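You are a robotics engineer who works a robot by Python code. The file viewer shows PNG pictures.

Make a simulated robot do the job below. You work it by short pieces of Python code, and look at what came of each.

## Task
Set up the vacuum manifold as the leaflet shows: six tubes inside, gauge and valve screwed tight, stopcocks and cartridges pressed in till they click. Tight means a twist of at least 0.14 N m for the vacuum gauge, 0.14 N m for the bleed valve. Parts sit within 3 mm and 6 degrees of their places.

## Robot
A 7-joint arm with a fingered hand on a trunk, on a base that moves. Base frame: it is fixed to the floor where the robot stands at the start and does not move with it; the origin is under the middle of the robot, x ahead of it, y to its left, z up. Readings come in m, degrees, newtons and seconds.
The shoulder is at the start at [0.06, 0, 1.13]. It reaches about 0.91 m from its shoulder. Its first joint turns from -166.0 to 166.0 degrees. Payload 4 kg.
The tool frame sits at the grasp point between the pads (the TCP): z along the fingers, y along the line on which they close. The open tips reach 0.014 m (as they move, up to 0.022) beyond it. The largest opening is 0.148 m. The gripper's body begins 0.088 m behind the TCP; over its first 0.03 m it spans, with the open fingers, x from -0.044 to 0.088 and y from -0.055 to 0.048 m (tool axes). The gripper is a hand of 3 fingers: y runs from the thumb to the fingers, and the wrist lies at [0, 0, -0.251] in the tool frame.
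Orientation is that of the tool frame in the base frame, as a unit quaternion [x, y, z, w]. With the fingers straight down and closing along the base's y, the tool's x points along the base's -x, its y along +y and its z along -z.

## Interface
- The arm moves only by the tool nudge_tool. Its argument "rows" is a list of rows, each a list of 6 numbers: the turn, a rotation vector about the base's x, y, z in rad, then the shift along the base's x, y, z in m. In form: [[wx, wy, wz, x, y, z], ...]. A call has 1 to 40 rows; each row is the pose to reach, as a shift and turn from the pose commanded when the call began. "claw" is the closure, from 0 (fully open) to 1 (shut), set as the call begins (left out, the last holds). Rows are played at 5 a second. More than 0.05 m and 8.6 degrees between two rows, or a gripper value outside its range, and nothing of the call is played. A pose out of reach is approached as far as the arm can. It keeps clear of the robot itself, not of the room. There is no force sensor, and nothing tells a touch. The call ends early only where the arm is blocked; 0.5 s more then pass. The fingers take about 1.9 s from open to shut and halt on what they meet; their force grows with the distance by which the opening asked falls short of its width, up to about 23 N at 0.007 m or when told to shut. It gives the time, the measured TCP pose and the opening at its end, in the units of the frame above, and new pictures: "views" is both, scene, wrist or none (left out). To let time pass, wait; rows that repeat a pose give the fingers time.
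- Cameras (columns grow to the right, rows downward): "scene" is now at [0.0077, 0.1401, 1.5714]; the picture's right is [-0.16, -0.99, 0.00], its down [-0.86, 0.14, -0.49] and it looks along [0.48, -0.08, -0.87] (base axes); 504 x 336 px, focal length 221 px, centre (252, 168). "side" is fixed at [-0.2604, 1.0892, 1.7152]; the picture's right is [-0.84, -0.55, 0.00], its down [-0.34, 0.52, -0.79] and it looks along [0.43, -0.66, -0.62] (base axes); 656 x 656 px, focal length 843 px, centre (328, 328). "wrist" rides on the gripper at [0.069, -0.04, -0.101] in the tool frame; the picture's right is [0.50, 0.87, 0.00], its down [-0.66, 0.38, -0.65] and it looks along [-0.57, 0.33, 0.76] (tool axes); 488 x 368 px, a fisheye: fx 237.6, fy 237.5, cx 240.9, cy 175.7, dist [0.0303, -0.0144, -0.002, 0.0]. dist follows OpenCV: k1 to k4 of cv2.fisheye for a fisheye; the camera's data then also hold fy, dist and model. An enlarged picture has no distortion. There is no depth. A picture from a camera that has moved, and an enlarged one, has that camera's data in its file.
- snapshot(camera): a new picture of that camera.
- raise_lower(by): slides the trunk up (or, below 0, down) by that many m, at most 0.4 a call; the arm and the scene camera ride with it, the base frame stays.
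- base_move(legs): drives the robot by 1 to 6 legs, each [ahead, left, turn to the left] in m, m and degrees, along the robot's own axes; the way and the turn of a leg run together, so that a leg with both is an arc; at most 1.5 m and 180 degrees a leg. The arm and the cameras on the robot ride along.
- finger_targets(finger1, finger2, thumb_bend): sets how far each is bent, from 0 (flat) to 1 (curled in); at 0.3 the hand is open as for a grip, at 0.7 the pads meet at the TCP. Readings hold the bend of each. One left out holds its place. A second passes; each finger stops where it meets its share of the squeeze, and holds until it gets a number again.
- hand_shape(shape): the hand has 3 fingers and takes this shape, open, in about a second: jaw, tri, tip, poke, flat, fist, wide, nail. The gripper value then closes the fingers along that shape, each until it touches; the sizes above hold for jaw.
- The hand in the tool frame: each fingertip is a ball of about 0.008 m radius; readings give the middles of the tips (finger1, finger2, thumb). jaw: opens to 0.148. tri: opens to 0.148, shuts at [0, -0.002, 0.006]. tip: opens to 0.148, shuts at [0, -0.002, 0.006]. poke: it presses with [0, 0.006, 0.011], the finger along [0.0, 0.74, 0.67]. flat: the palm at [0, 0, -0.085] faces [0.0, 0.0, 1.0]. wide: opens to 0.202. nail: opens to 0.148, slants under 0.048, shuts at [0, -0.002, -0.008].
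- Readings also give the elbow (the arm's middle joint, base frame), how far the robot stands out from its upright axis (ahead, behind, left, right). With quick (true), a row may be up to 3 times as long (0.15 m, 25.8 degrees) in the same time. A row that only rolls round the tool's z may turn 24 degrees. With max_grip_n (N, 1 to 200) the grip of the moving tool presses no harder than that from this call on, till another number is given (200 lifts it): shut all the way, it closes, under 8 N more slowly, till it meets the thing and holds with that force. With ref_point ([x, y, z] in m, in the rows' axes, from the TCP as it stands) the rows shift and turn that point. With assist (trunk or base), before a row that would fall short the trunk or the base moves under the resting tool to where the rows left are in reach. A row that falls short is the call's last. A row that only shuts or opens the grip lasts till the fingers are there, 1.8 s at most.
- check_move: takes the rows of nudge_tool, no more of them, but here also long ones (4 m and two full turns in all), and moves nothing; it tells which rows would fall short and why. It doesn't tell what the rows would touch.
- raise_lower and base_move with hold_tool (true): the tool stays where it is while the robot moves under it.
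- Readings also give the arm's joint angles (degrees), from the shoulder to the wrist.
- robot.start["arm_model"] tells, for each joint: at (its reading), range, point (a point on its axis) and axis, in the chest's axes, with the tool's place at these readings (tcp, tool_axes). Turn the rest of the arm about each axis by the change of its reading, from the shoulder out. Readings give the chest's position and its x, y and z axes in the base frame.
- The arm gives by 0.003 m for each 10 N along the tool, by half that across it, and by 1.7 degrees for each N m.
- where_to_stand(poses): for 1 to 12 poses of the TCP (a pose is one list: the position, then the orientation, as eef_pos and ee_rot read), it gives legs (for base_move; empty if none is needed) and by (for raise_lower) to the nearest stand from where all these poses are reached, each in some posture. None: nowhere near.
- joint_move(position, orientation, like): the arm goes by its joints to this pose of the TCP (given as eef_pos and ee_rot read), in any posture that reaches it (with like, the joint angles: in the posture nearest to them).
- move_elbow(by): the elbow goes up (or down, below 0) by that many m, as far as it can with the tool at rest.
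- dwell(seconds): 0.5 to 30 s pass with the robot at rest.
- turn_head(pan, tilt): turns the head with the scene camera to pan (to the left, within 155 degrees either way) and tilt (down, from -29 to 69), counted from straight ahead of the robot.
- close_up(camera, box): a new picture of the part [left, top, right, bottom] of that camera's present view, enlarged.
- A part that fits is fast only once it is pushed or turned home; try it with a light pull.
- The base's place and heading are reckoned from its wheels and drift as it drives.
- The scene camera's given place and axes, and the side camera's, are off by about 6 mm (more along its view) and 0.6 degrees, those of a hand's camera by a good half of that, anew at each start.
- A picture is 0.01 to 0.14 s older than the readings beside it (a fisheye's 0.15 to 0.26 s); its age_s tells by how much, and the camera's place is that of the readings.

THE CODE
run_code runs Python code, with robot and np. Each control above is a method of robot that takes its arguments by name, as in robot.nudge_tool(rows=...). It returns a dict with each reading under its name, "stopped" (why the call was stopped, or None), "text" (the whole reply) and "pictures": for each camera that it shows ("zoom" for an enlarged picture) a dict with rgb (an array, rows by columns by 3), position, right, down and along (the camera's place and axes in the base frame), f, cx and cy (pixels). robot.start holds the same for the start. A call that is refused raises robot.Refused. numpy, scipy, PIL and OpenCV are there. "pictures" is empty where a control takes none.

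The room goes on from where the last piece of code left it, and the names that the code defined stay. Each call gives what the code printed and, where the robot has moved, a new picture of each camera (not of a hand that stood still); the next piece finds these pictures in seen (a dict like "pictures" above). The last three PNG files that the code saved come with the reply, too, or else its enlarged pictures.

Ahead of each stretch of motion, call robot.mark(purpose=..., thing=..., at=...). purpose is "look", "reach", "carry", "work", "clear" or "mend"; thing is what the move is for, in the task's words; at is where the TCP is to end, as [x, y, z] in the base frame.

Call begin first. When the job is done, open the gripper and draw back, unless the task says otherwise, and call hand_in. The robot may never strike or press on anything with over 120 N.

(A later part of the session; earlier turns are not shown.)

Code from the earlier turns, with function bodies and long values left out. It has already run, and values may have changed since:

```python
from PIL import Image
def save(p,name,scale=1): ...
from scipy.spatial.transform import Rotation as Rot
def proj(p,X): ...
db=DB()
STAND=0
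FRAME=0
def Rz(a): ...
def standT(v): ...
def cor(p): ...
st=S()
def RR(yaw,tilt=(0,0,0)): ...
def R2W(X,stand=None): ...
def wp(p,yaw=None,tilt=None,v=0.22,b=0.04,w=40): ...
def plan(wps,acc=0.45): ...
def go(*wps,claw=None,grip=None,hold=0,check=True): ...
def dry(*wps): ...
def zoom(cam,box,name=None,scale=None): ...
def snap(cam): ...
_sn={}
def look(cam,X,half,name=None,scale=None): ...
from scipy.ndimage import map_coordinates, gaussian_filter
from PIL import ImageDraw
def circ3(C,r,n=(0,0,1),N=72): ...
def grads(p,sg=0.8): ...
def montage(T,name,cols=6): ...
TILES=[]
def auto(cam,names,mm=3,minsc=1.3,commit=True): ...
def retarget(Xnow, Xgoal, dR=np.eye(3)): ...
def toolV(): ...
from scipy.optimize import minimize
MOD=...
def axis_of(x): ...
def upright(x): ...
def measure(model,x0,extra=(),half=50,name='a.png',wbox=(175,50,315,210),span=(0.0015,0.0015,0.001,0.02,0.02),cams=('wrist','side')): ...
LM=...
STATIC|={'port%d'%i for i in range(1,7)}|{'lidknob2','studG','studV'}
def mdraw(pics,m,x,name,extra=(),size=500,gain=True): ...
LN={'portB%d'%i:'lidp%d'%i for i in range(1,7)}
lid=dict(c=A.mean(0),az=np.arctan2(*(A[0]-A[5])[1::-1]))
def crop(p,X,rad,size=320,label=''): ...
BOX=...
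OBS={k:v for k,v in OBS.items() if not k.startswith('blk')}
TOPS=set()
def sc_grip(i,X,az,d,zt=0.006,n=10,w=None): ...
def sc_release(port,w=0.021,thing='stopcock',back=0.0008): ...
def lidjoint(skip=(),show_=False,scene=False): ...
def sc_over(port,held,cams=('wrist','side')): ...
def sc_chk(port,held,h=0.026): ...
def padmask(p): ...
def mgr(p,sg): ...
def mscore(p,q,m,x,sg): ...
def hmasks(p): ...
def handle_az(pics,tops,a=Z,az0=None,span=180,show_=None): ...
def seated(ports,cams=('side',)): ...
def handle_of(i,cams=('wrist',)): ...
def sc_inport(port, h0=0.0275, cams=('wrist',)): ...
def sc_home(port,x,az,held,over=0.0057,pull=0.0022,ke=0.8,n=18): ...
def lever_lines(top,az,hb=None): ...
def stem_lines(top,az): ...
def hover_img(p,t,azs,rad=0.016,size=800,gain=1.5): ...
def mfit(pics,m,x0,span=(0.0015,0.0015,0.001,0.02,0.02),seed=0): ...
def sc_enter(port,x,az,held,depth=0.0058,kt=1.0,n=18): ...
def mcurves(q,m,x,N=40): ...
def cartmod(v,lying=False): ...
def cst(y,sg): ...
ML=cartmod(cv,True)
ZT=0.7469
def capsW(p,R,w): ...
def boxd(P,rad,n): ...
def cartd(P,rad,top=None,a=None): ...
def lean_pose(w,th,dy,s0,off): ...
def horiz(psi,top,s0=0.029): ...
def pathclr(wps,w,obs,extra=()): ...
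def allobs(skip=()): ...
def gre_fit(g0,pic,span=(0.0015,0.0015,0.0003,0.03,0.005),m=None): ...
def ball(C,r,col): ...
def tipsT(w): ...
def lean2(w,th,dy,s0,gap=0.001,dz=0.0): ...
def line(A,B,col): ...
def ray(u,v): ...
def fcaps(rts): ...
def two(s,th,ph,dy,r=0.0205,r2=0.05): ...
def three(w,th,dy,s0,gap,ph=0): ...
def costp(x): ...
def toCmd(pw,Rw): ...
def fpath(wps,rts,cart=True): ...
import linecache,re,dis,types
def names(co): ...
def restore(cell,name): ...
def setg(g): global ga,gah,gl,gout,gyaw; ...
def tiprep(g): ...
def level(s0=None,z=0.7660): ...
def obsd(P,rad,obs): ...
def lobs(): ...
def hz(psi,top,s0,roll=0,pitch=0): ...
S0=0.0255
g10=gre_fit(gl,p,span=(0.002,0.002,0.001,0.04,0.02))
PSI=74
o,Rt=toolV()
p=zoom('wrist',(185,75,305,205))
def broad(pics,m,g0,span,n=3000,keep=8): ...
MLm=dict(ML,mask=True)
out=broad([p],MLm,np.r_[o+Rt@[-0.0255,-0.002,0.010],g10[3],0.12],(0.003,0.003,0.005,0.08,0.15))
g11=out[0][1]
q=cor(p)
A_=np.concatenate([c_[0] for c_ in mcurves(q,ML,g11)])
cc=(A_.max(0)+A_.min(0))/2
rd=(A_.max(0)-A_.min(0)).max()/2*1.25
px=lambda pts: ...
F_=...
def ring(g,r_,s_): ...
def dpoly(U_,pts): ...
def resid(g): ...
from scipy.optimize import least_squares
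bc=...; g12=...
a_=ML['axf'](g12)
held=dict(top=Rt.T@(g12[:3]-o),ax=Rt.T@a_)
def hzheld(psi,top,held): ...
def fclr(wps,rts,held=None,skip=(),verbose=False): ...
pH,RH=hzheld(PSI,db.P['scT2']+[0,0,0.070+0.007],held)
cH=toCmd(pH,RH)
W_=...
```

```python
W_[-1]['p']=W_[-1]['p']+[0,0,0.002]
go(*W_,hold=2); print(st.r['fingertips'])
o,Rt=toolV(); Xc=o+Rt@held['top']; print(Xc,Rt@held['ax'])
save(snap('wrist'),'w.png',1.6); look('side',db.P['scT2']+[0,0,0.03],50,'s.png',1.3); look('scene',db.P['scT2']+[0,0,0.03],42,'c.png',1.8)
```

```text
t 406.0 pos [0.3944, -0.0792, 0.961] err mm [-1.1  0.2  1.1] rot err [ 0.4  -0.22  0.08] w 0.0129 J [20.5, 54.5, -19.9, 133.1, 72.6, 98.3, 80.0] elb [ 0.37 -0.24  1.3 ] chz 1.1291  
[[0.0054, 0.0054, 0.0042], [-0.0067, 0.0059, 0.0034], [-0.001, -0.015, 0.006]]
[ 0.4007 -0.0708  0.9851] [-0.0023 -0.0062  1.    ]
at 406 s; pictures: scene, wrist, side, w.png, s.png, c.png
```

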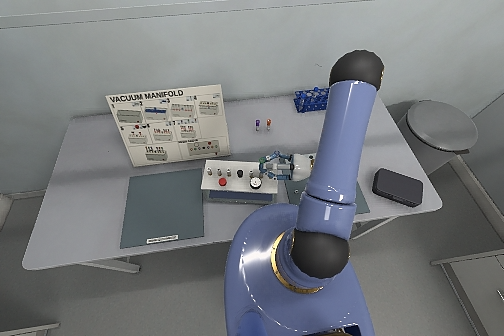

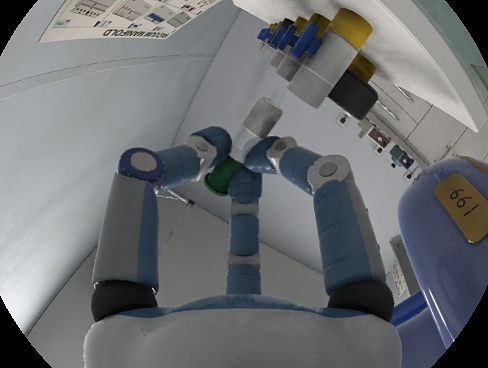

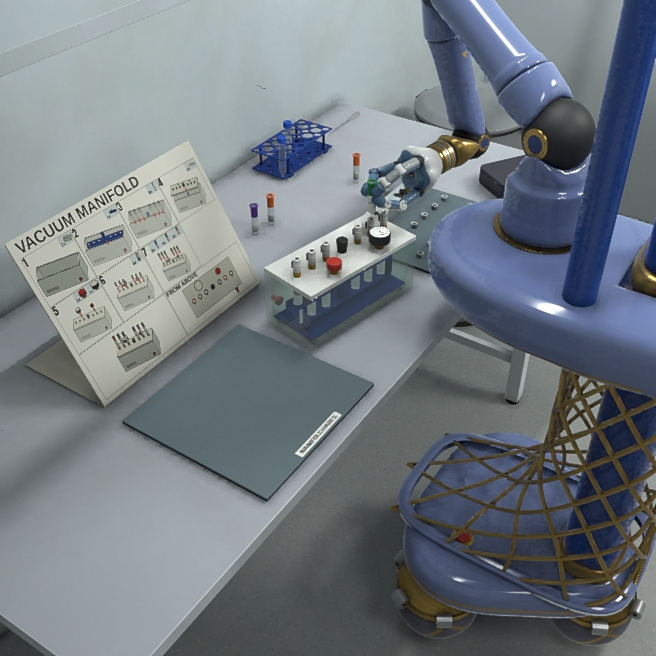

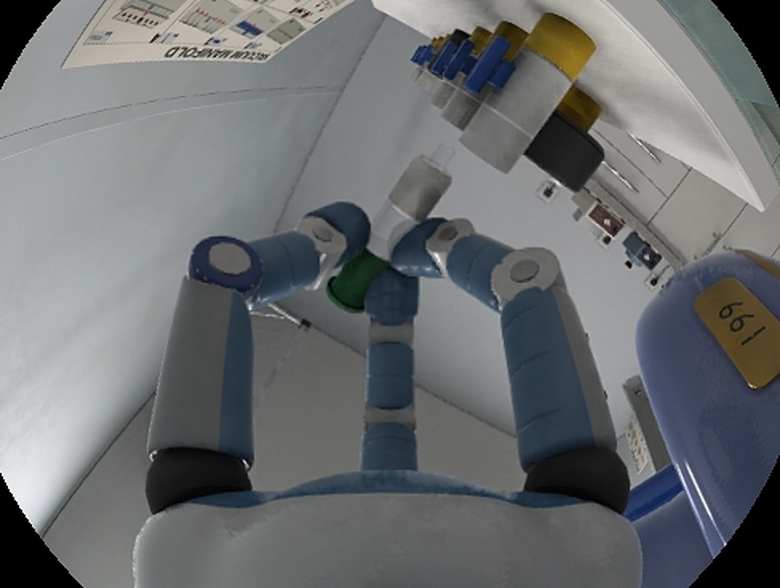

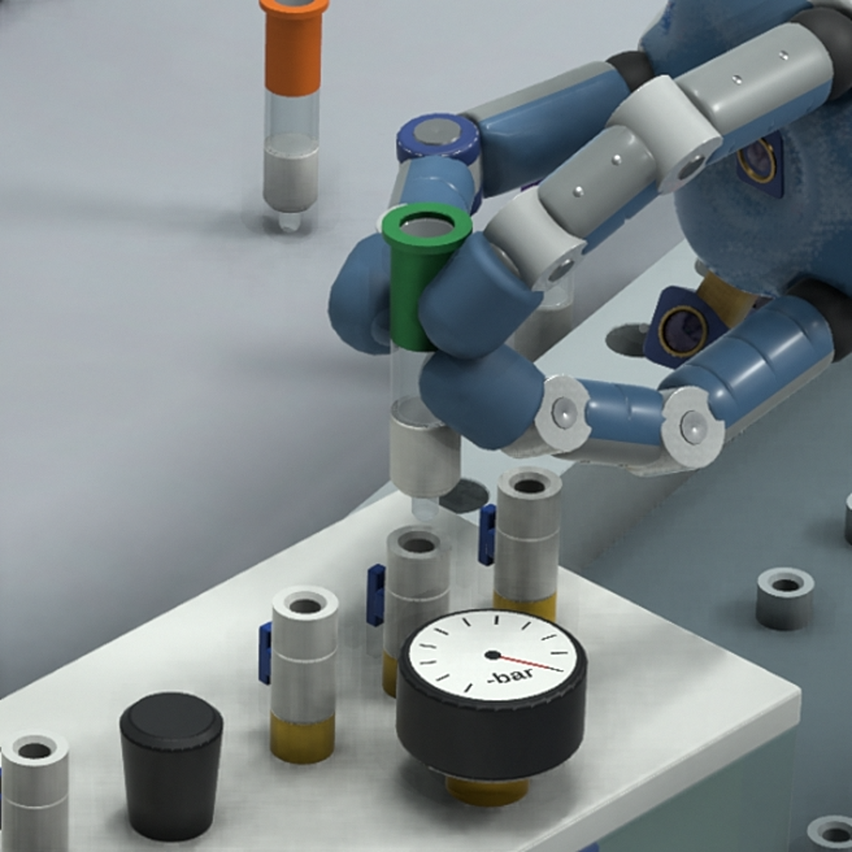

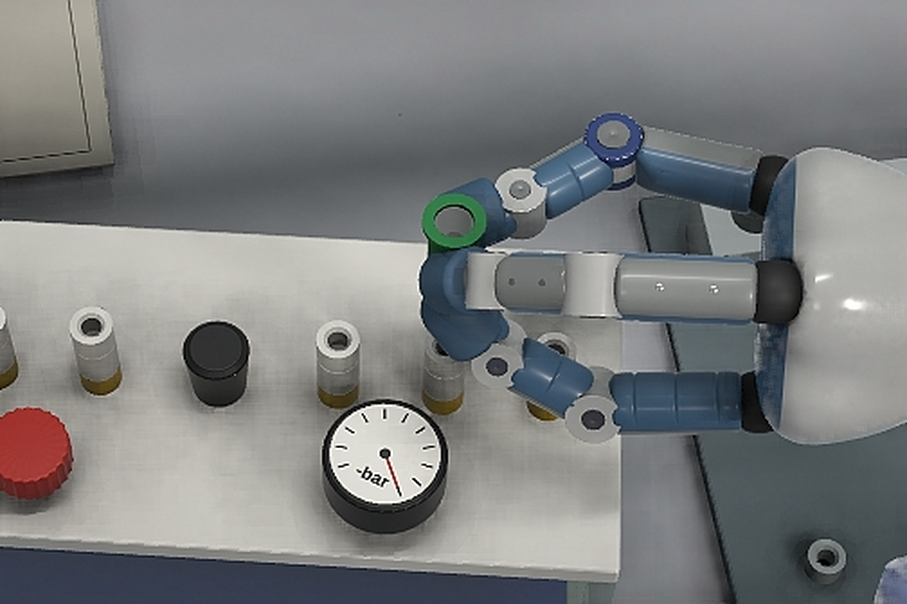

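```python
pw=zoom('wrist',(235,25,345,135)); q=cor(pw)
def ovl(p,curves,name,s=2,gain=1.6):
    q=cor(p); im=Image.fromarray(np.clip(p['rgb']*gain,0,255).astype(np.uint8)); im=im.resize((int(im.width*s),int(im.height*s)),Image.BICUBIC); dr=ImageDraw.Draw(im)
    for cv,col in curves:
        for u,v in (cv if cv.shape[1]==2 else proj(q,cv)): dr.rectangle([u*s-0.5,v*s-0.5,u*s+0.5,v*s+0.5],fill=col)
    im.save(name)
def sccurves(q,ports,dx=np.zeros(3)):
    m=dict(MOD['sc']); return [(c[0],(0,255,255)) for i in ports for c in mcurves(q,m,np.r_[db.P['scT%d'%i]+dx,0,0])]
x0=np.r_[Xc,(Rt@held['ax'])[:2]]
ovl(pw,sccurves(q,(1,2,3))+[(c[0],(255,0,0)) for c in mcurves(q,MOD['cart'],x0)],'w.png')
ps=look('side',db.P['scT2']+[0,0,0.03],26); qs_=cor(ps); ovl(ps,sccurves(qs_,(1,2,3))+[(c[0],(255,0,0)) for c in mcurves(qs_,MOD['cart'],x0)],'s.png',1.4,1.1)
print(MOD['sc'])
```

```text
{'circ': [(0.007, 0, 1), (0.0044, 0, 0.8), (0.003, 0.0013, 0.6), (0.007, 0.0102, 0.7, 80), (0.0068, 0.0259, 1.3, 85), (0.002, 0.034, 0.25, 80)], 'sil': [(0.007, 0.001, 0.025, 2), (0.0027, 0.029, 0.0325, 0.4)], 'L': 0.034, 'sat': 3.0, 'mask': True}
at 406 s; pictures: w.png, s.png
```

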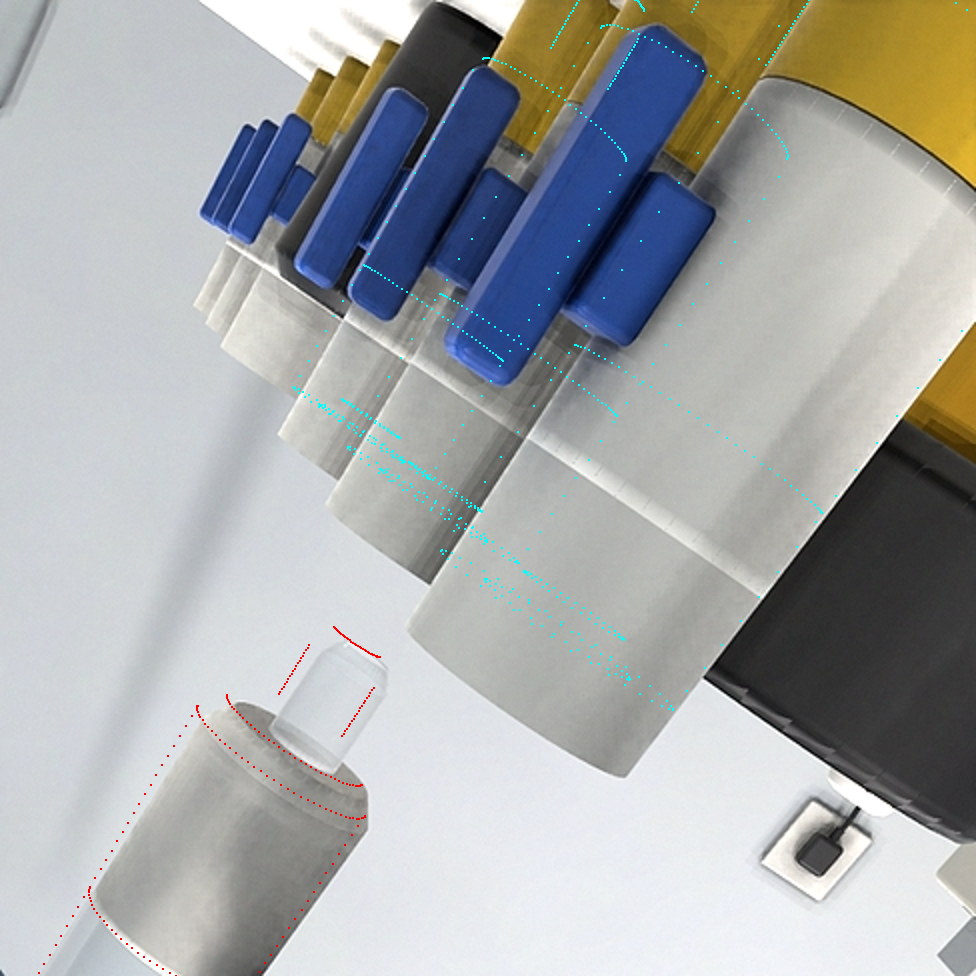

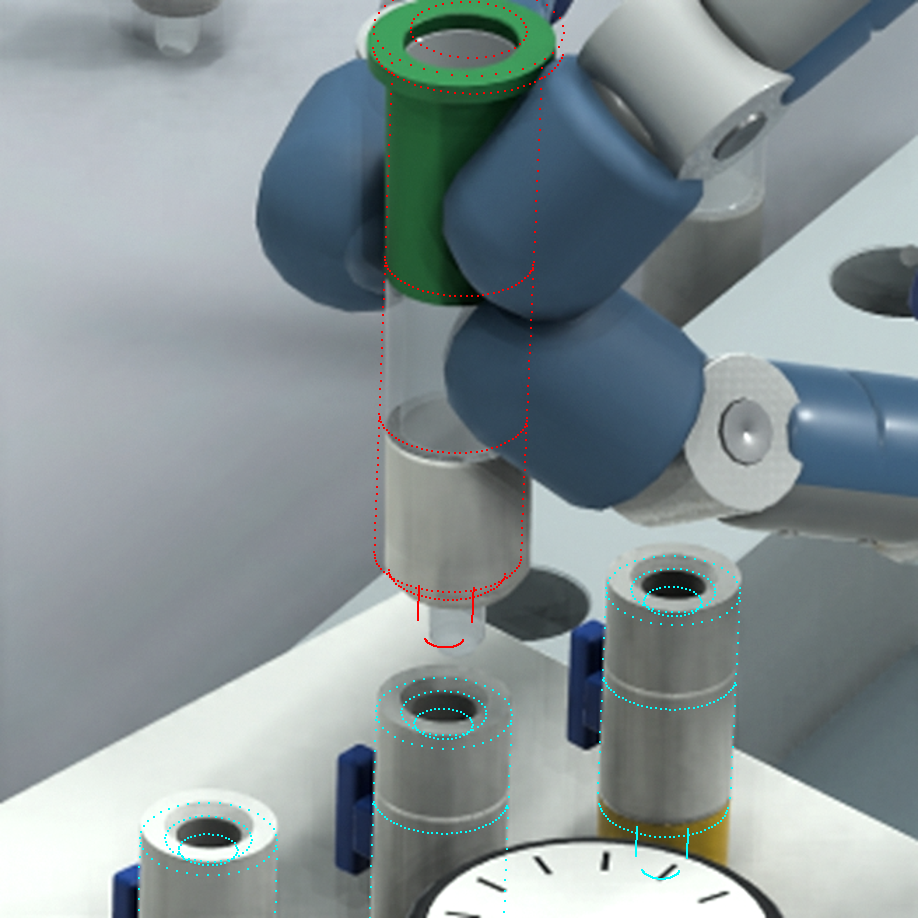

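```python
print(lid); 
for i in range(1,7): print(i,db.P['portB%d'%i],db.P['scT%d'%i])
ps=look('side',lid['c'],75); qs_=cor(ps); cL=lid['c']; UL=np.array([np.cos(lid['az']),np.sin(lid['az']),0]); NL=np.cross([0,0,1],UL)
cor4=[cL+UL*a*0.1345+NL*b*0.0595 for a,b in ((1,1),(1,-1),(-1,-1),(-1,1),(1,1))]
ovl(ps,[(circ3(db.P['scT%d'%i],0.007),(255,0,0)) for i in range(1,7)]+[(circ3(db.P['portB%d'%i],0.007),(0,255,255)) for i in range(1,7)]+[(circ3(db.P['lidknob3'],0.0085),(255,0,0))]+[(np.linspace(a,b,60),(255,0,0)) for a,b in zip(cor4,cor4[1:])],'s.png',2.2,1.0)
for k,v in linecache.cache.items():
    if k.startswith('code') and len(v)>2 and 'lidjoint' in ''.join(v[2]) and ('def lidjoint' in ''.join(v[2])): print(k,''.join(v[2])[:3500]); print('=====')
```

```text
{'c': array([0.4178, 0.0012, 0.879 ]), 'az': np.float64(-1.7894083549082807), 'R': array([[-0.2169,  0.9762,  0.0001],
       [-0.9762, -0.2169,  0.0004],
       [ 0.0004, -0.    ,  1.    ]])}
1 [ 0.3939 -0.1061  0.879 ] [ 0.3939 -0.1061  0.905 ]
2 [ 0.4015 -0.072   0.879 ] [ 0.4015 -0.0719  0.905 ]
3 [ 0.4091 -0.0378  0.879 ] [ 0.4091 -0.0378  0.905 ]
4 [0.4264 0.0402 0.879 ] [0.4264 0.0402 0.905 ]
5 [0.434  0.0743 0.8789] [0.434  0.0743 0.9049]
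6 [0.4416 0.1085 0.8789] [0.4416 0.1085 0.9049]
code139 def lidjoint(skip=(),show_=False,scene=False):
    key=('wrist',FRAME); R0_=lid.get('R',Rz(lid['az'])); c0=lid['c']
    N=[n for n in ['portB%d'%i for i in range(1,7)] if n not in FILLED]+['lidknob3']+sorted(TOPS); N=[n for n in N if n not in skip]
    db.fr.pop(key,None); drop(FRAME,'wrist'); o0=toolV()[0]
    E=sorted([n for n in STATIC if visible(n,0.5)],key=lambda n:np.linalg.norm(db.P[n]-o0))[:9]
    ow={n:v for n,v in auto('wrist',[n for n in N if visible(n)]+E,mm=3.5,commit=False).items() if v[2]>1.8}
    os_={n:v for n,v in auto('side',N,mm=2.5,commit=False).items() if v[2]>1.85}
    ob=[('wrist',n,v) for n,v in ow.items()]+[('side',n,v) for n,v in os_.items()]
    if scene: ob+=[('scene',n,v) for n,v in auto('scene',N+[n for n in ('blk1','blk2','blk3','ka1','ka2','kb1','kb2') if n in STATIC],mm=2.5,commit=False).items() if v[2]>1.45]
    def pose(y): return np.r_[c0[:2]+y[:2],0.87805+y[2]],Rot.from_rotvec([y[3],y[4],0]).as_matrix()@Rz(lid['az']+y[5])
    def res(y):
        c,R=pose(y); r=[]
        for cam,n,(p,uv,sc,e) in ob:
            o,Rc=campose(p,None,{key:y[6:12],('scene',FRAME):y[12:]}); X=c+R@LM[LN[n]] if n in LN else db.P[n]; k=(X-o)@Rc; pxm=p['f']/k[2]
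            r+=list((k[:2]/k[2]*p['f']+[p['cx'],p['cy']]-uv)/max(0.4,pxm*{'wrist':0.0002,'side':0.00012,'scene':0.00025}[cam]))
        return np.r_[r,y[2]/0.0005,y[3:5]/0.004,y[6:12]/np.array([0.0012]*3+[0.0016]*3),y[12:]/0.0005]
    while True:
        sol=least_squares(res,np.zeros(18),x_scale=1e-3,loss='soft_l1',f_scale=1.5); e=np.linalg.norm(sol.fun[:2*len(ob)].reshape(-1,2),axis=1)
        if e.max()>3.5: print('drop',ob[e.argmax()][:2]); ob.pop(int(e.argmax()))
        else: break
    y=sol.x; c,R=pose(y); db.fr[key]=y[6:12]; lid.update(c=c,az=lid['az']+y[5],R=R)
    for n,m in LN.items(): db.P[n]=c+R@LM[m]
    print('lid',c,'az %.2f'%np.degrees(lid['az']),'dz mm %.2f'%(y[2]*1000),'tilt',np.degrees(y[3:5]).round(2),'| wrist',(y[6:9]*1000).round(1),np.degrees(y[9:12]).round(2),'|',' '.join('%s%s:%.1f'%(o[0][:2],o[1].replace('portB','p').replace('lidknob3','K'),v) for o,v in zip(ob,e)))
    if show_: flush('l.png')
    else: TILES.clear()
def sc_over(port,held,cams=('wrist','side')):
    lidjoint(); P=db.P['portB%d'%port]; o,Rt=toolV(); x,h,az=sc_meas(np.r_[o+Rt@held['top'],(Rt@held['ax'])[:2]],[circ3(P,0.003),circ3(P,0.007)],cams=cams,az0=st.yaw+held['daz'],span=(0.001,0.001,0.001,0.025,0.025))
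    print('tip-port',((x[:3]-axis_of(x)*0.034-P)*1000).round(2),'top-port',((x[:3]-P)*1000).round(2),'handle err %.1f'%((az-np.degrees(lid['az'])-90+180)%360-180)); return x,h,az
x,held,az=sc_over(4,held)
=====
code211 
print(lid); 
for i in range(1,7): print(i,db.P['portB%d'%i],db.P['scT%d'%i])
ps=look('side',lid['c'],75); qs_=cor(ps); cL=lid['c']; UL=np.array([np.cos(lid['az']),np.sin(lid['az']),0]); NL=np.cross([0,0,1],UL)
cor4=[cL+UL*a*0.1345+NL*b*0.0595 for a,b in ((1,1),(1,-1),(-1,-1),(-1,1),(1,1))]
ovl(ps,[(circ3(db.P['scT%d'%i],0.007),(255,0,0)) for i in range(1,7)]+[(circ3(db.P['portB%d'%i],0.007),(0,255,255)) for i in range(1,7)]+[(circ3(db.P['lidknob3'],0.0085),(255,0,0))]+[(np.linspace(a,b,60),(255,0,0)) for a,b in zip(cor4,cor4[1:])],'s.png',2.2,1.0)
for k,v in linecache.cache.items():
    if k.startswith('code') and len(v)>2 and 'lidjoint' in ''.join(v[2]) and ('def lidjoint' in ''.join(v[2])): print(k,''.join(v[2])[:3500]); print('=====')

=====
at 406 s; pictures: s.png
```

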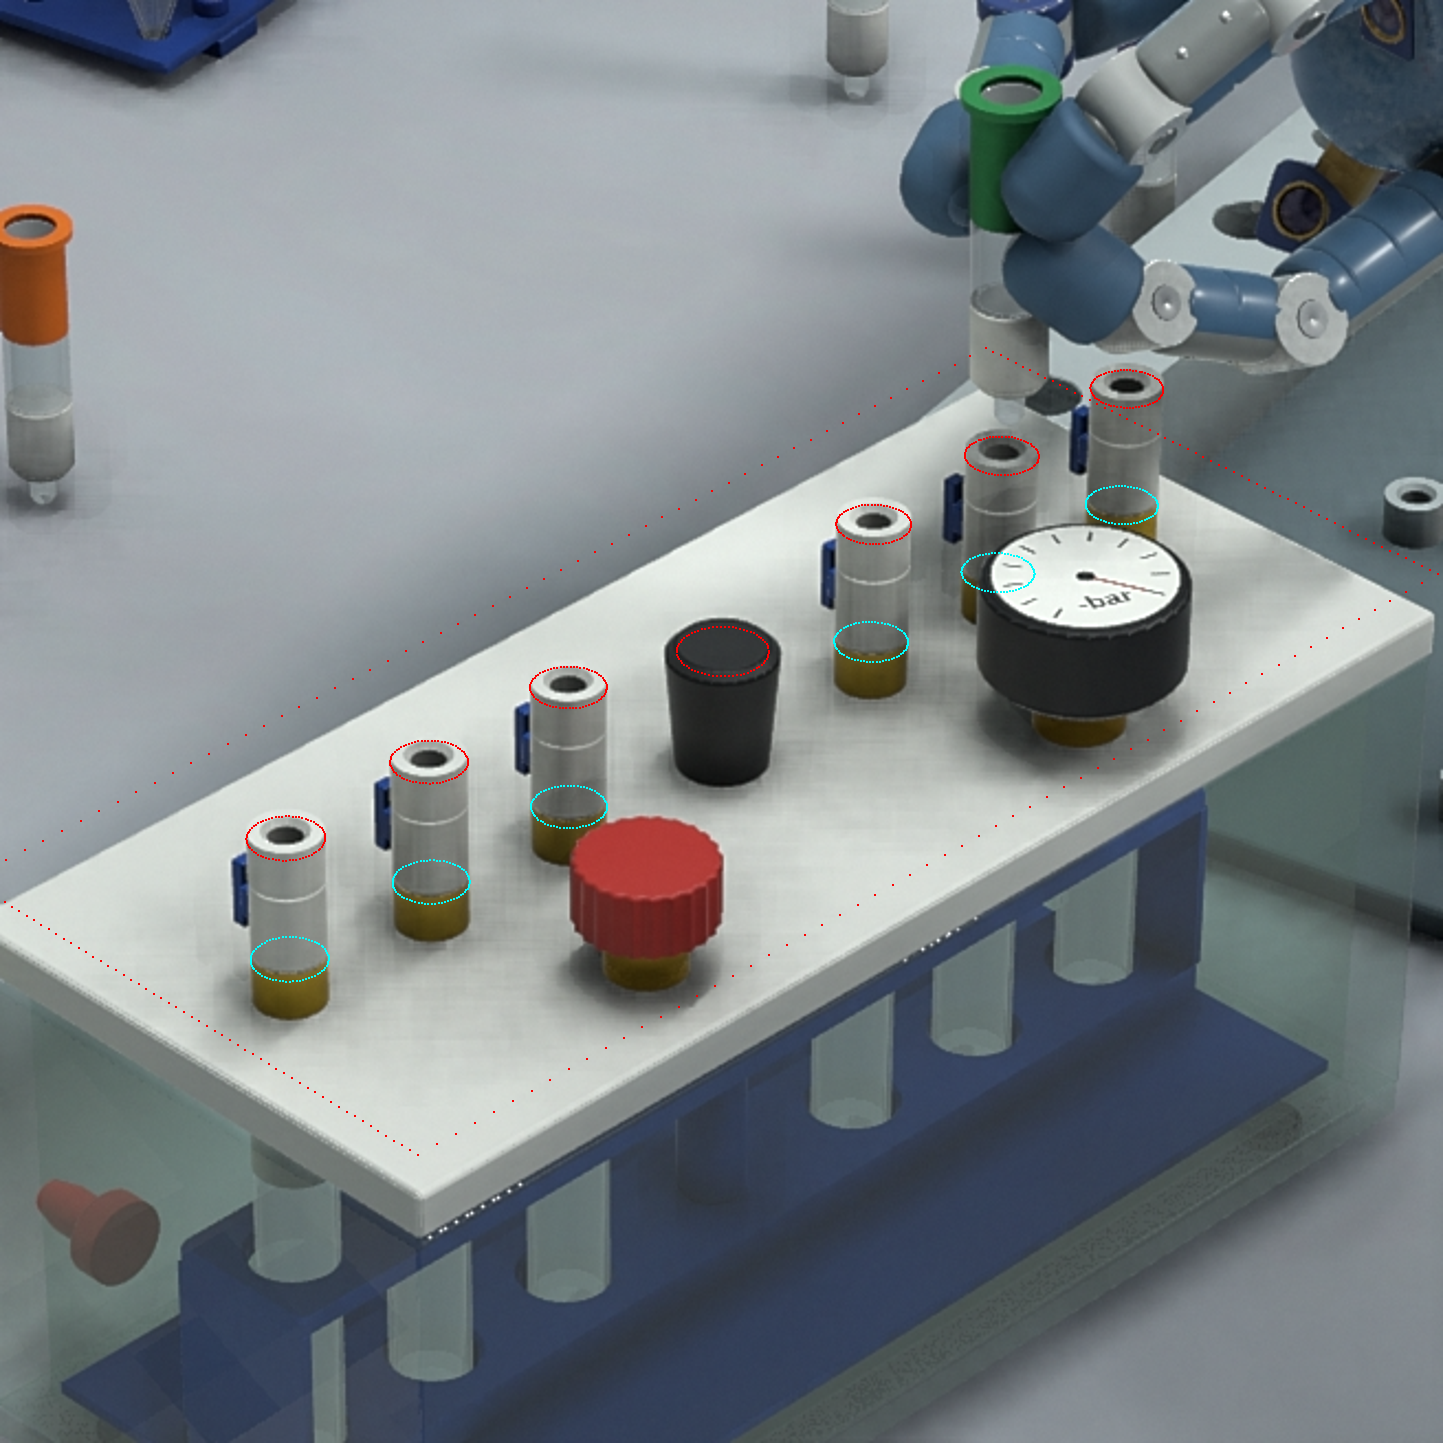

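```python
for cam in ('side','scene'):
    out=auto(cam,['scT%d'%i for i in range(1,7)]+['lidknob3']+sorted(STATIC),mm=3.5,commit=False); TILES.clear()
    for n_,(p_,uv,sc_,e_) in out.items():
        if sc_>1.4: print(cam,n_,round(sc_,2),(np.array(e_)*1000).round(1))
print(LM,LN, db.cam)
```

```text
side scT1 2.42 [ 1.4 -2.7  0. ]
side scT2 2.31 [ 1.5 -2.5  0. ]
side scT3 2.52 [ 1.4 -2.4  0. ]
side scT4 2.52 [ 1.5 -2.2  0. ]
side scT5 2.6 [ 1.5 -2.1  0. ]
side scT6 2.7 [ 1.5 -2.   0. ]
side lidknob3 3.2 [ 1.2 -2.1  0. ]
side blk1 1.55 [-0.3  3.2  0. ]
side blk2 2.04 [ 0.  -0.5  0. ]
side blk3 2.06 [-5.3  4.6  0. ]
side blk4 2.67 [-0.1 -0.3  0. ]
side blk5 1.73 [-0.1 -0.2  0. ]
side ka2 1.48 [-0.7 -6.7  0. ]
side ka4 2.32 [ 0.1 -0.5  0. ]
side ka6 2.33 [ 0.1 -0.5  0. ]
side kb1 2.43 [-0.  -0.3 -0. ]
side kb2 1.5 [2.1 1.6 0. ]
side kb3 1.52 [ 5.5 -2.5  0. ]
side kb6 1.41 [ 2.8 -0.1  0. ]
side ora1 2.18 [-0.2  0.   0. ]
side ora2 2.09 [-0.2 -0.1  0. ]
side pur1 2.23 [-0.2  0.2  0. ]
scene scT2 1.42 [0.8 0.9 0. ]
scene scT3 1.75 [0.7 0.7 0. ]
scene scT4 1.79 [0.9 1.  0. ]
scene scT5 1.81 [ 0.9  1.  -0. ]
scene scT6 1.85 [0.9 1.2 0. ]
scene lidknob3 2.12 [1.2 0.8 0. ]
scene blk1 2.05 [0.6 0.9 0. ]
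scene blk3 3.13 [0.2 0.4 0. ]
scene ka1 1.43 [-2.   5.2 -0. ]
scene kb1 1.72 [-0.   0.4  0. ]
scene kb2 1.42 [-3.3  5.6  0. ]
scene ora1 1.7 [0.4 0.5 0. ]
scene pur1 1.72 [-0.5  0.8  0. ]
{'lidp1': array([0.1099, 0.    , 0.    ]), 'lidp2': array([0.0749, 0.    , 0.    ]), 'lidp3': array([0.04, 0.  , 0.  ]), 'lidp4': array([-0.04,  0.  ,  0.  ]), 'lidp5': array([-0.0749,  0.    ,  0.    ]), 'lidp6': array([-0.1099,  0.    ,  0.    ]), 'lidc1': array([ 0.1339, -0.0595, -0.0103]), 'lidc2': array([-0.1345, -0.059 , -0.0103]), 'lidc3': array([-0.1343,  0.059 , -0.0103]), 'lidc4': array([ 0.1341,  0.0593, -0.0102]), 'lidknob': array([0.    , 0.    , 0.0158]), 'studA': array([ 0.0575, -0.038 , -0.0002]), 'studB': array([-0.0575, -0.038 , -0.0002]), 'sct1': array([0.1099, 0.    , 0.026 ]), 'sct2': array([0.0749, 0.    , 0.026 ]), 'sct3': array([0.04 , 0.   , 0.026]), 'sct4': array([-0.04 ,  0.   ,  0.026]), 'sct5': array([-0.0749,  0.    ,  0.026 ]), 'sct6': array([-0.1099,  0.    ,  0.026 ])} {'portB1': 'lidp1', 'portB2': 'lidp2', 'portB3': 'lidp3', 'portB4': 'lidp4', 'portB5': 'lidp5', 'portB6': 'lidp6', 'stud_V': 'studB', 'stud_G': 'studA', 'lidknob3': 'lidknob', 'scT1': 'sct1', 'scT2': 'sct2', 'scT3': 'sct3', 'scT4': 'sct4', 'scT5': 'sct5', 'scT6': 'sct6'} {'side': array([ 0.0026,  0.0006,  0.009 , -0.0052, -0.0019,  0.0014]), 'scene': array([ 0.0017, -0.0015, -0.0119,  0.0048, -0.0039, -0.0028]), 'wrist': array([-0.0002,  0.0005, -0.0047,  0.0022, -0.0041, -0.0001])}
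at 406 s; pictures: 2937_zoom.png, 2938_zoom.png, 2939_zoom.png
```

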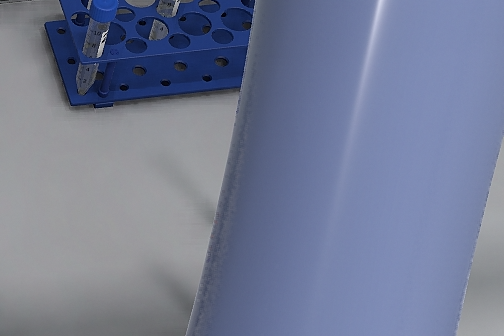

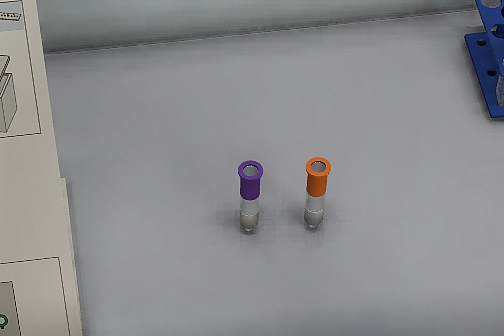

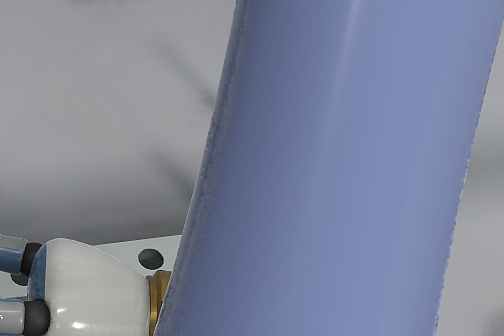

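```python
import cv2
FS=sorted(F_ for (c_,F_) in _sn if c_=='side'); print(len(FS),FS[-40:],FRAME)
tt={l_[0]:l_[2]['t'] for l_ in st.log}
ref=_sn[('side',FRAME)]; qr=cor(ref)
def shift(a,b,X,h=9):
    u,v=proj(qr,np.array(X))[0]; u,v=int(u),int(v); A=cv2.cvtColor(a['rgb'],cv2.COLOR_RGB2GRAY).astype(np.float32); B=cv2.cvtColor(b['rgb'],cv2.COLOR_RGB2GRAY).astype(np.float32)
    M=np.array([[1,0,u-h],[0,1,v-h]],np.float32)
    try: cc_,M=cv2.findTransformECC(A[v-h:v+h,u-h:u+h].copy(),B,M,cv2.MOTION_TRANSLATION,(3,60,1e-5),None,1)
    except Exception: return '     --      '
    return '%5.2f %5.2f %s'%(M[0,2]-(u-h),M[1,2]-(v-h),' ' if cc_>0.95 else '?')
c_,az_,hl_,hw_,z_=BOX['chamber']; Uc=Rz(az_)[:,0]; Nc=-Rz(az_)[:,1]
PTS=dict(valve=np.r_[db.P['stud_V'][:2],0.885],gauge=np.r_[db.P['stud_G'][:2],0.895],rack=c_+Uc*0.115-Nc*0.04+[0,0,0.76],barb=c_+Uc*0.145+[0,0,0.79])
print(list(PTS))
for F_ in FS[-45:]: print(F_,tt.get(F_),*[shift(ref,_sn[('side',F_)],X_) for X_ in PTS.values()],sep=' | ')
```

```text
112 [125, 127, 128, 129, 130, 131, 132, 133, 134, 136, 139, 140, 141, 142, 143, 146, 149, 150, 151, 152, 153, 155, 157, 158, 160, 161, 162, 164, 166, 167, 169, 171, 172, 174, 175, 176, 177, 181, 194, 195] 195
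['valve', 'gauge', 'rack', 'barb']
118 | 275.3 | -0.81  0.16   | -0.52  0.21   | -0.23  0.10 ? |  0.01  0.05  
120 | 277.4 | -0.84  0.15   | -0.52  0.24   | -0.23  0.10 ? |  0.02  0.06  
121 | 281.8 | -1.10  0.18   | -0.51  0.23   | -0.24  0.07 ? |  0.03  0.03  
122 | 284.3 | -0.65 -0.08 ? | -0.20  0.07   | -0.29  0.05 ? |  0.05  0.02  
123 | 285.6 | -0.66 -0.17 ? | -0.20 -0.02   | -0.24  0.07 ? |  0.12  0.05  
125 | 292.0 | -0.41 -0.05   | -0.25  0.07   | -0.31 -0.01 ? |  0.08  0.02  
127 | 294.4 | -0.42 -0.05   | -0.25  0.07   | -0.31  0.01 ? |  0.04 -0.03  
128 | 299.3 | -0.80 -0.29 ? | -0.22  0.06   | -0.25  0.01 ? |  0.08 -0.00  
129 | 301.4 | -0.82 -0.35 ? | -0.24  0.08   | -0.30  0.05 ? |  0.05  0.04  
130 | 302.9 | -0.78 -0.43 ? | -0.22  0.06   | -0.23  0.01 ? |  0.03  0.04  
131 | 304.2 | -0.77 -0.46 ? | -0.20  0.07   | -0.29  0.01 ? |  0.02  0.05  
132 | 305.7 | -0.72 -0.52 ? | -0.21  0.08   | -0.25  0.04 ? |  0.04  0.06  
133 | 307.0 | -0.77 -0.39 ? | -0.21  0.07   | -0.22  0.07 ? |  0.06  0.06  
134 | 308.5 | -0.74 -0.46 ? | -0.22  0.08   | -0.28  0.02 ? |  0.04  0.01  
136 | 310.7 | -0.76 -0.58 ? | -0.22  0.07   | -0.23  0.00 ? |  0.03 -0.01  
139 | 313.7 | -0.79 -0.48 ? | -0.23  0.07   | -0.24  0.05 ? |  0.02  0.01  
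140 | 315.2 | -0.73 -0.59 ? | -0.21  0.07   | -0.22  0.03 ? |  0.02  0.02  
141 | 316.8 | -0.77 -0.54 ? | -0.23  0.06   | -0.30  0.03 ? |  0.07  0.01  
142 | 318.2 | -0.78 -0.48 ? | -0.26  0.09   | -0.19  0.09 ? |  0.09  0.05  
143 | 318.9 | -0.81 -0.55 ? | -0.25  0.07   | -0.23  0.09 ? |  0.04  0.02  
146 | 323.2 | -0.37 -0.02   | -0.24  0.03   | -0.05 -0.08   |  0.04 -0.00  
149 | 328.6 | -0.43 -0.08   | -0.24  0.08   | -0.05 -0.08   |  0.08 -0.01  
150 | 332.1 | -0.27 -0.01   | -0.05  0.11 ? | -0.10 -0.03   |  0.06  0.01  
151 | 333.6 | -0.27 -0.12   | -0.01  0.13   | -0.05 -0.02   |  0.08 -0.01  
152 | 335.0 | -0.27 -0.14   | -0.00  0.12 ? | -0.12  0.04   |  0.04 -0.03  
153 | 336.5 | -0.03 -0.05   |  0.23  0.16 ? | -0.13 -0.04   |  0.07  0.06  
155 | 340.4 | -0.05  0.09   | -0.09  0.06   | -0.12 -0.02   |  0.05  0.02  
157 | 342.7 | -0.04  0.08   | -0.07  0.07   | -0.09 -0.03   |  0.07  0.05  
158 | 347.0 | -0.05  0.04   |  0.01  0.16   | -0.06 -0.06   |  0.08  0.04  
160 | 349.0 | -0.03  0.04   |  0.03  0.16   | -0.08 -0.03   |  0.05  0.03  
161 | 350.3 | -0.01  0.03   |  0.08  0.13   | -0.11  0.03   |  0.06  0.02  
162 | 352.0 | -0.11  0.07   | -0.19  0.08   | -0.07  0.05   |  0.06  0.03  
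164 | 354.7 | -0.18  0.01   | -0.25  0.08   | -0.12  0.02   |  0.11  0.01  
166 | 357.1 | -0.09  0.03   | -0.04  0.21   | -0.12  0.04   |  0.06 -0.00  
167 | 358.6 | -0.02 -0.04   |  0.09  0.11   | -0.08  0.07   |  0.02 -0.01  
169 | 364.0 |  0.01  0.02   | -0.02 -0.08   | -0.14  0.05   |  0.07 -0.01  
171 | 366.2 |  0.02  0.02   | -0.04 -0.07   | -0.19 -0.04   |  0.03 -0.01  
172 | 370.2 |  0.09  0.04   | -0.01 -0.05   | -0.14 -0.02   |  0.06 -0.02  
174 | 372.4 |  0.10  0.04   |  0.02 -0.04   | -0.16 -0.04   |  0.01 -0.03  
175 | 373.7 |  0.12  0.09   |  0.04 -0.05   | -0.18 -0.04   |  0.01 -0.03  
176 | 375.4 |  0.10  0.04   | -0.01 -0.03   | -0.10 -0.09   |  0.06 -0.04  
177 | 376.7 |  0.12  0.05   |  0.01 -0.00   | -0.02 -0.01   | -0.02 -0.02  
181 | 385.7 | -0.09 -0.05   | -0.04 -0.05   | -0.02 -0.05   | -0.06 -0.07  
194 | 402.6 | -0.09 -0.11   | -0.03 -0.05   | -0.05 -0.01   | -0.07 -0.08  
195 | 406.0 |  0.00  0.00   |  0.00  0.00   |  0.00  0.00   |  0.00  0.00
at 406 s; pictures: none, as the robot has not moved
```

```python
src=''.join(linecache.cache['code139'][2]); src=src[:src.index('def sc_over')].replace('0.87805+y[2]','LIDZ+y[2]').replace("y[2]/0.0005","y[2]/LIDS").replace("def lidjoint(skip=(),show_=False,scene=False):","def lidjoint(skip=(),show_=False,scene=False,wrist=True):").replace("for n in N if visible(n)]+E,mm=3.5","for n in N if visible(n)]*wrist+E*wrist,mm=3.5").replace("auto('side',N,mm=2.5","auto('side',N,mm=3")
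LIDZ=0.8803; LIDS=0.003; exec(src,globals())
lidjoint(scene=True,wrist=False); LIDZ=lid['c'][2]; LIDS=0.0005; print(LIDZ,db.P['scT2'])
# wrist camera against the stopcocks seen from below
pw=zoom('wrist',(235,25,345,135)); key=('wrist',FRAME)
mS=dict(circ=[(0.007,0,1.5,85),(0.007,0.0102,0.7,60)],sil=[(0.007,0.0005,0.009,2)],L=0.034,sat=3.0)
def wscore(y,sg):
    db.fr[key]=np.r_[y[:3]*0.002,y[3:]*0.002]; q=cor(pw); s=0
    for i in (1,2,3,4):
        cv=mcurves(q,mS,np.r_[db.P['scT%d'%i],0,0]); gx,gy=grads(pw,sg)
        for j,(uv,n,w) in enumerate(cv):
            if i>1:
                if j==1 or j==SILR: continue
                if j==0: uv,n,w=(uv[HALF],n[HALF],w[HALF])
            co=[uv[:,1]-0.5,uv[:,0]-0.5]; g=np.sqrt(sum((map_coordinates(gx[...,c],co,order=1)*n[:,0]+map_coordinates(gy[...,c],co,order=1)*n[:,1])**2 for c in range(3)))*sg; s+=(w*g/(g+3)).sum()
    return -s+0.01*(y[:3]**2).sum()+0.03*(y[3:]**2).sum()
db.fr.pop(key,None); cv=mcurves(cor(pw),mS,np.r_[db.P['scT2'],0,0]); SILR=2 if cv[2][0][:,0].mean()>cv[3][0][:,0].mean() else 3; HALF=slice(0,18) if cv[0][0][0,0]<cv[0][0][-1,0] else slice(22,40)
rng=np.random.default_rng(0); Y_=sorted(np.c_[rng.normal(size=(600,3)),np.zeros((600,3))],key=lambda y:wscore(y,4.0))[:5]; out=[]
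for y in Y_:
    for sg,stp in ((4.0,0.3),(2.0,0.15),(1.0,0.08)): y=minimize(wscore,y,args=(sg,),method='Nelder-Mead',options=dict(initial_simplex=np.r_[[y],y+np.eye(6)*stp],maxfev=300)).x
    out.append((wscore(y,1.0),y))
out.sort(key=lambda t:t[0]); [print(round(a_,2),(b_*2).round(2)) for a_,b_ in out]; wscore(out[0][1],1.0)
o,Rt=toolV(); x0=np.r_[o+Rt@held['top'],(Rt@held['ax'])[:2]]; q=cor(pw)
ovl(pw,[(c_[0],(0,255,255)) for i in (1,2,3,4) for c_ in mcurves(q,mS,np.r_[db.P['scT%d'%i],0,0])]+[(c_[0],(255,0,0)) for c_ in mcurves(q,MOD['cart'],x0)],'w.png')
x,h_=measure('cart',x0,[circ3(db.P['scT2'],0.003),circ3(db.P['scT2'],0.007)],half=28,wbox=(185,65,315,205),span=(0.001,0.001,0.001,0.025,0.025),cams=('wrist','side','scene'))
print('tip-bore',((x[:3]-axis_of(x)*0.07-db.P['scT2'])*1000).round(2))
```

```text
lid [0.4175 0.0016 0.881 ] az -102.52 dz mm 0.70 tilt [-0.03 -0.  ] | wrist [0. 0. 0.] [-0.  0. -0.] | siK:1.2 siscT1:0.1 siscT2:0.4 siscT3:0.3 siscT4:0.1 siscT5:0.4 siscT6:0.3 scK:1.1 scscT3:0.4 scscT4:0.3 scscT5:0.3 scscT6:0.4 scblk1:1.8 scblk3:0.4 sckb1:0.5
0.8810010604466777 [ 0.4012 -0.0715  0.907 ]
-7.46 [ 0.34 -0.89 -2.98 -2.83 -0.79 -0.45]
-7.41 [ 0.53 -1.   -2.11 -1.32 -1.32 -0.66]
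-7.41 [ 0.53 -1.   -2.1  -1.33 -1.29 -0.74]
-7.41 [ 0.52 -0.99 -2.12 -1.3  -1.24 -0.7 ]
-7.41 [ 0.51 -0.99 -2.12 -1.29 -1.13 -0.76]
fit -13.49 top [ 0.4017 -0.0714  0.9832] tilt [1.36 0.21] dz wrist 0.7 others -13.49/0.0 -13.49/0.0 -13.48/0.0 -13.48/0.0
in hand [-24.8  -3.3   5.6] [-57.1  -0.9]
tip-bore [-1.15 -0.11  6.17]
at 406 s; pictures: w.png, a.png
```

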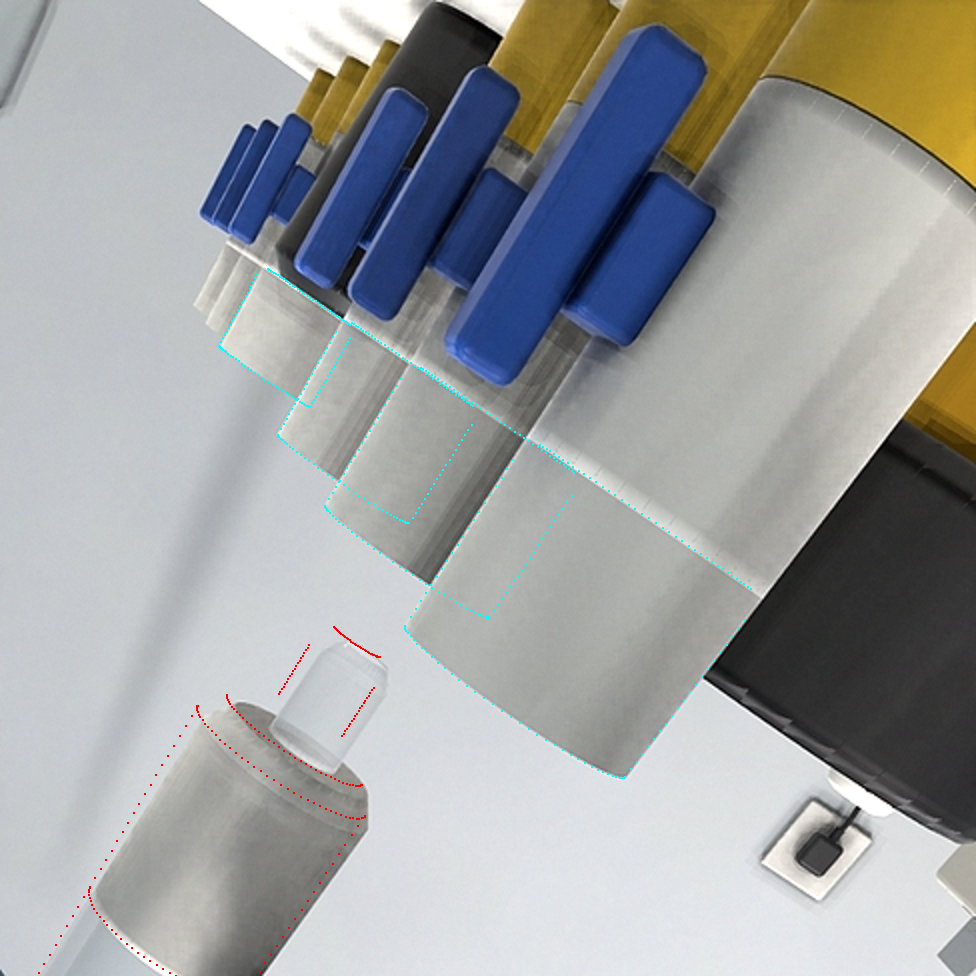

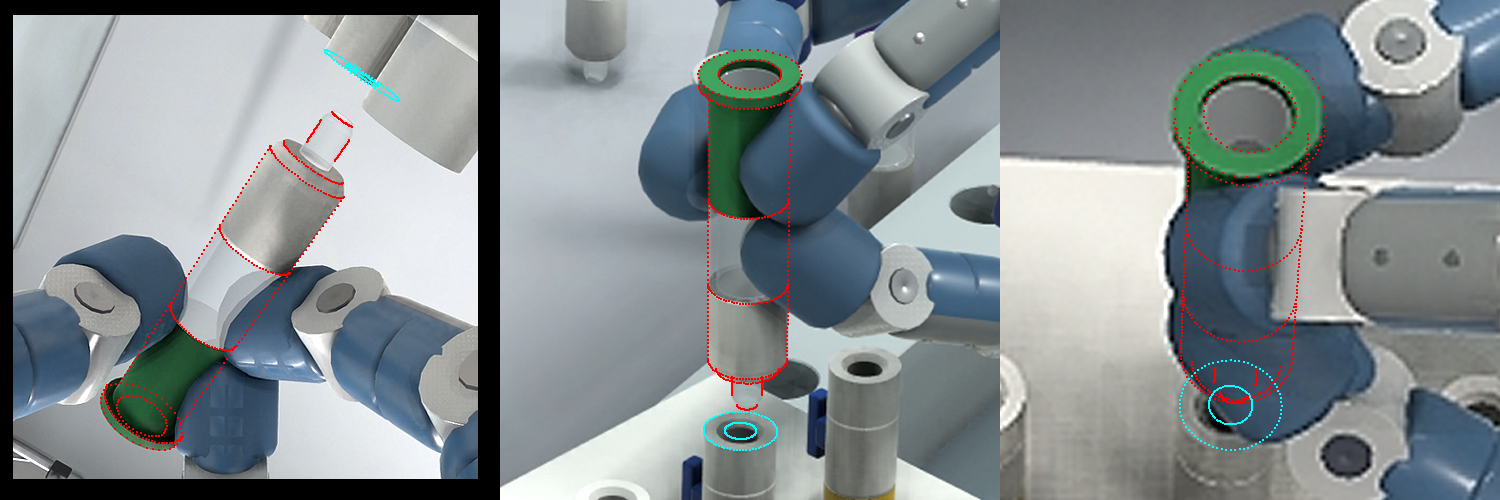

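```python
def ca_inport(port,h0,cams=('wrist','side'),wbox=(185,65,315,205),span=0.0025,name='a.png'):
    # the tip is in the bore: height and a small lean about the mouth are free
    P=db.P['scT%d'%port]; pics=([zoom('wrist',wbox)] if 'wrist' in cams else [])+([look('side',P+[0,0,0.028],28)] if 'side' in cams else [])+([look('scene',P+[0,0,0.03],42)] if 'scene' in cams else []); qs=[cor(p) for p in pics]
    m=dict(MOD['cart']); m['circ']=[c for c in m['circ'] if c[1]<0.065]; m['sil']=m['sil'][:3]
    def X(y): a=np.r_[y[1:3],1.]; a/=np.linalg.norm(a); return np.r_[P+a*(y[0]+0.003)-[0,0,0.003]+[y[3],y[4],0],y[1:3]]
    sp=np.array([span,0.025,0.025,0.0002,0.0002]); y0=np.r_[h0,0,0,0,0]
    f=lambda u,sg:-sum(mscore(p,q,m,X(y0+u*sp),sg) for p,q in zip(pics,qs))+0.01*(u[:3]**2).sum()+0.04*(u[3:]**2).sum()
    rng=np.random.default_rng(0); U_=sorted(np.c_[rng.normal(size=(400,3))*0.8,np.zeros((400,2))],key=lambda u:f(u,3.0))[:4]; out=[]
    for u in U_:
        for sg,stp in ((3.0,0.25),(1.3,0.12)): u=minimize(f,u,args=(sg,),method='Nelder-Mead',options=dict(initial_simplex=np.r_[[u],u+np.diag([1,1,1,4,4])*stp],maxfev=220)).x
        out.append((f(u,1.3),u))
    sc,u=min(out,key=lambda t:t[0]); y=y0+u*sp; x=X(y); st.dzw=0; mdraw(pics,MOD['cart'],x,name,[circ3(P,0.007)]); o,Rt=toolV()
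    print('fit %.2f'%sc,'gap mm %.2f'%((y[0]-0.062)*1000),'top-port',((x[:3]-P)*1000).round(2),'lean',np.degrees(x[3:]).round(1),'in hand',(Rt.T@(x[:3]-o)*1000).round(1)); return x
def ca_enter(port,x,depth=0.0058,kt=1.0):
    P=db.P['scT%d'%port]; tip=x[:3]-axis_of(x)*0.070; xx=x.copy(); xx[3:5]*=kt
    pn,y,tl=retarget(tip,P+[0,0,0.0015],upright(xx)); print('corr',((pn-st.p)*1000).round(1),round(y-st.yaw,1),np.degrees(tl-st.tilt).round(1))
    go(wp(pn,y,tl,v=0.015,w=6,b=0.0005),wp(pn-[0,0,0.0015+depth],v=0.012),hold=2)
def lowloc():
    global pw,key
    y0=db.fr[key]/0.002; key=('wrist',FRAME); pw=zoom('wrist',(235,35,355,155)); Y_=sorted(y0+np.c_[rng.normal(size=(200,3))*0.5,np.zeros((200,3))],key=lambda y:wscore(y,3.0))[:2]; out=[]
    for y in Y_:
        for sg,stp in ((3.0,0.2),(1.0,0.08)): y=minimize(wscore,y,args=(sg,),method='Nelder-Mead',options=dict(initial_simplex=np.r_[[y],y+np.eye(6)*stp],maxfev=300)).x
        out.append((wscore(y,1.0),y))
    sc,y=min(out,key=lambda t:t[0]); wscore(y,1.0); print('wrist',round(sc,2),(y*2).round(1))
ca_enter(2,x); TOPS.discard('scT2'); lowloc(); x=ca_inport(2,0.0642,wbox=(195,65,325,205))
montage([crop(pw,db.P['scT2']+[0,0,0.002],0.016,600),crop(look('side',db.P['scT2'],20),db.P['scT2']+[0,0,0.002],0.016,600)],'s.png',2)
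```

```text
corr [ 0.  -0.1 -4.8] 1.1 [ 0.5 -0.3  0. ]
t 407.5 pos [0.3945, -0.0798, 0.9485] err mm [-1.  -0.3  0.7] rot err [0.12 0.17 0.08] w 0.013 J [21.2, 56.9, -19.2, 131.9, 73.0, 98.1, 78.0] elb [ 0.38 -0.24  1.28] chz 1.1291  
wrist -7.31 [ 0.1 -0.2 -3.  -1.8  0.4  1.2]
fit -9.38 gap mm 4.09 top-port [ 0.4  -1.8  66.06] lean [ 0.4 -1.5] in hand [-26.5  -3.6   4.2]
at 408 s; pictures: scene, wrist, side, a.png, s.png
```

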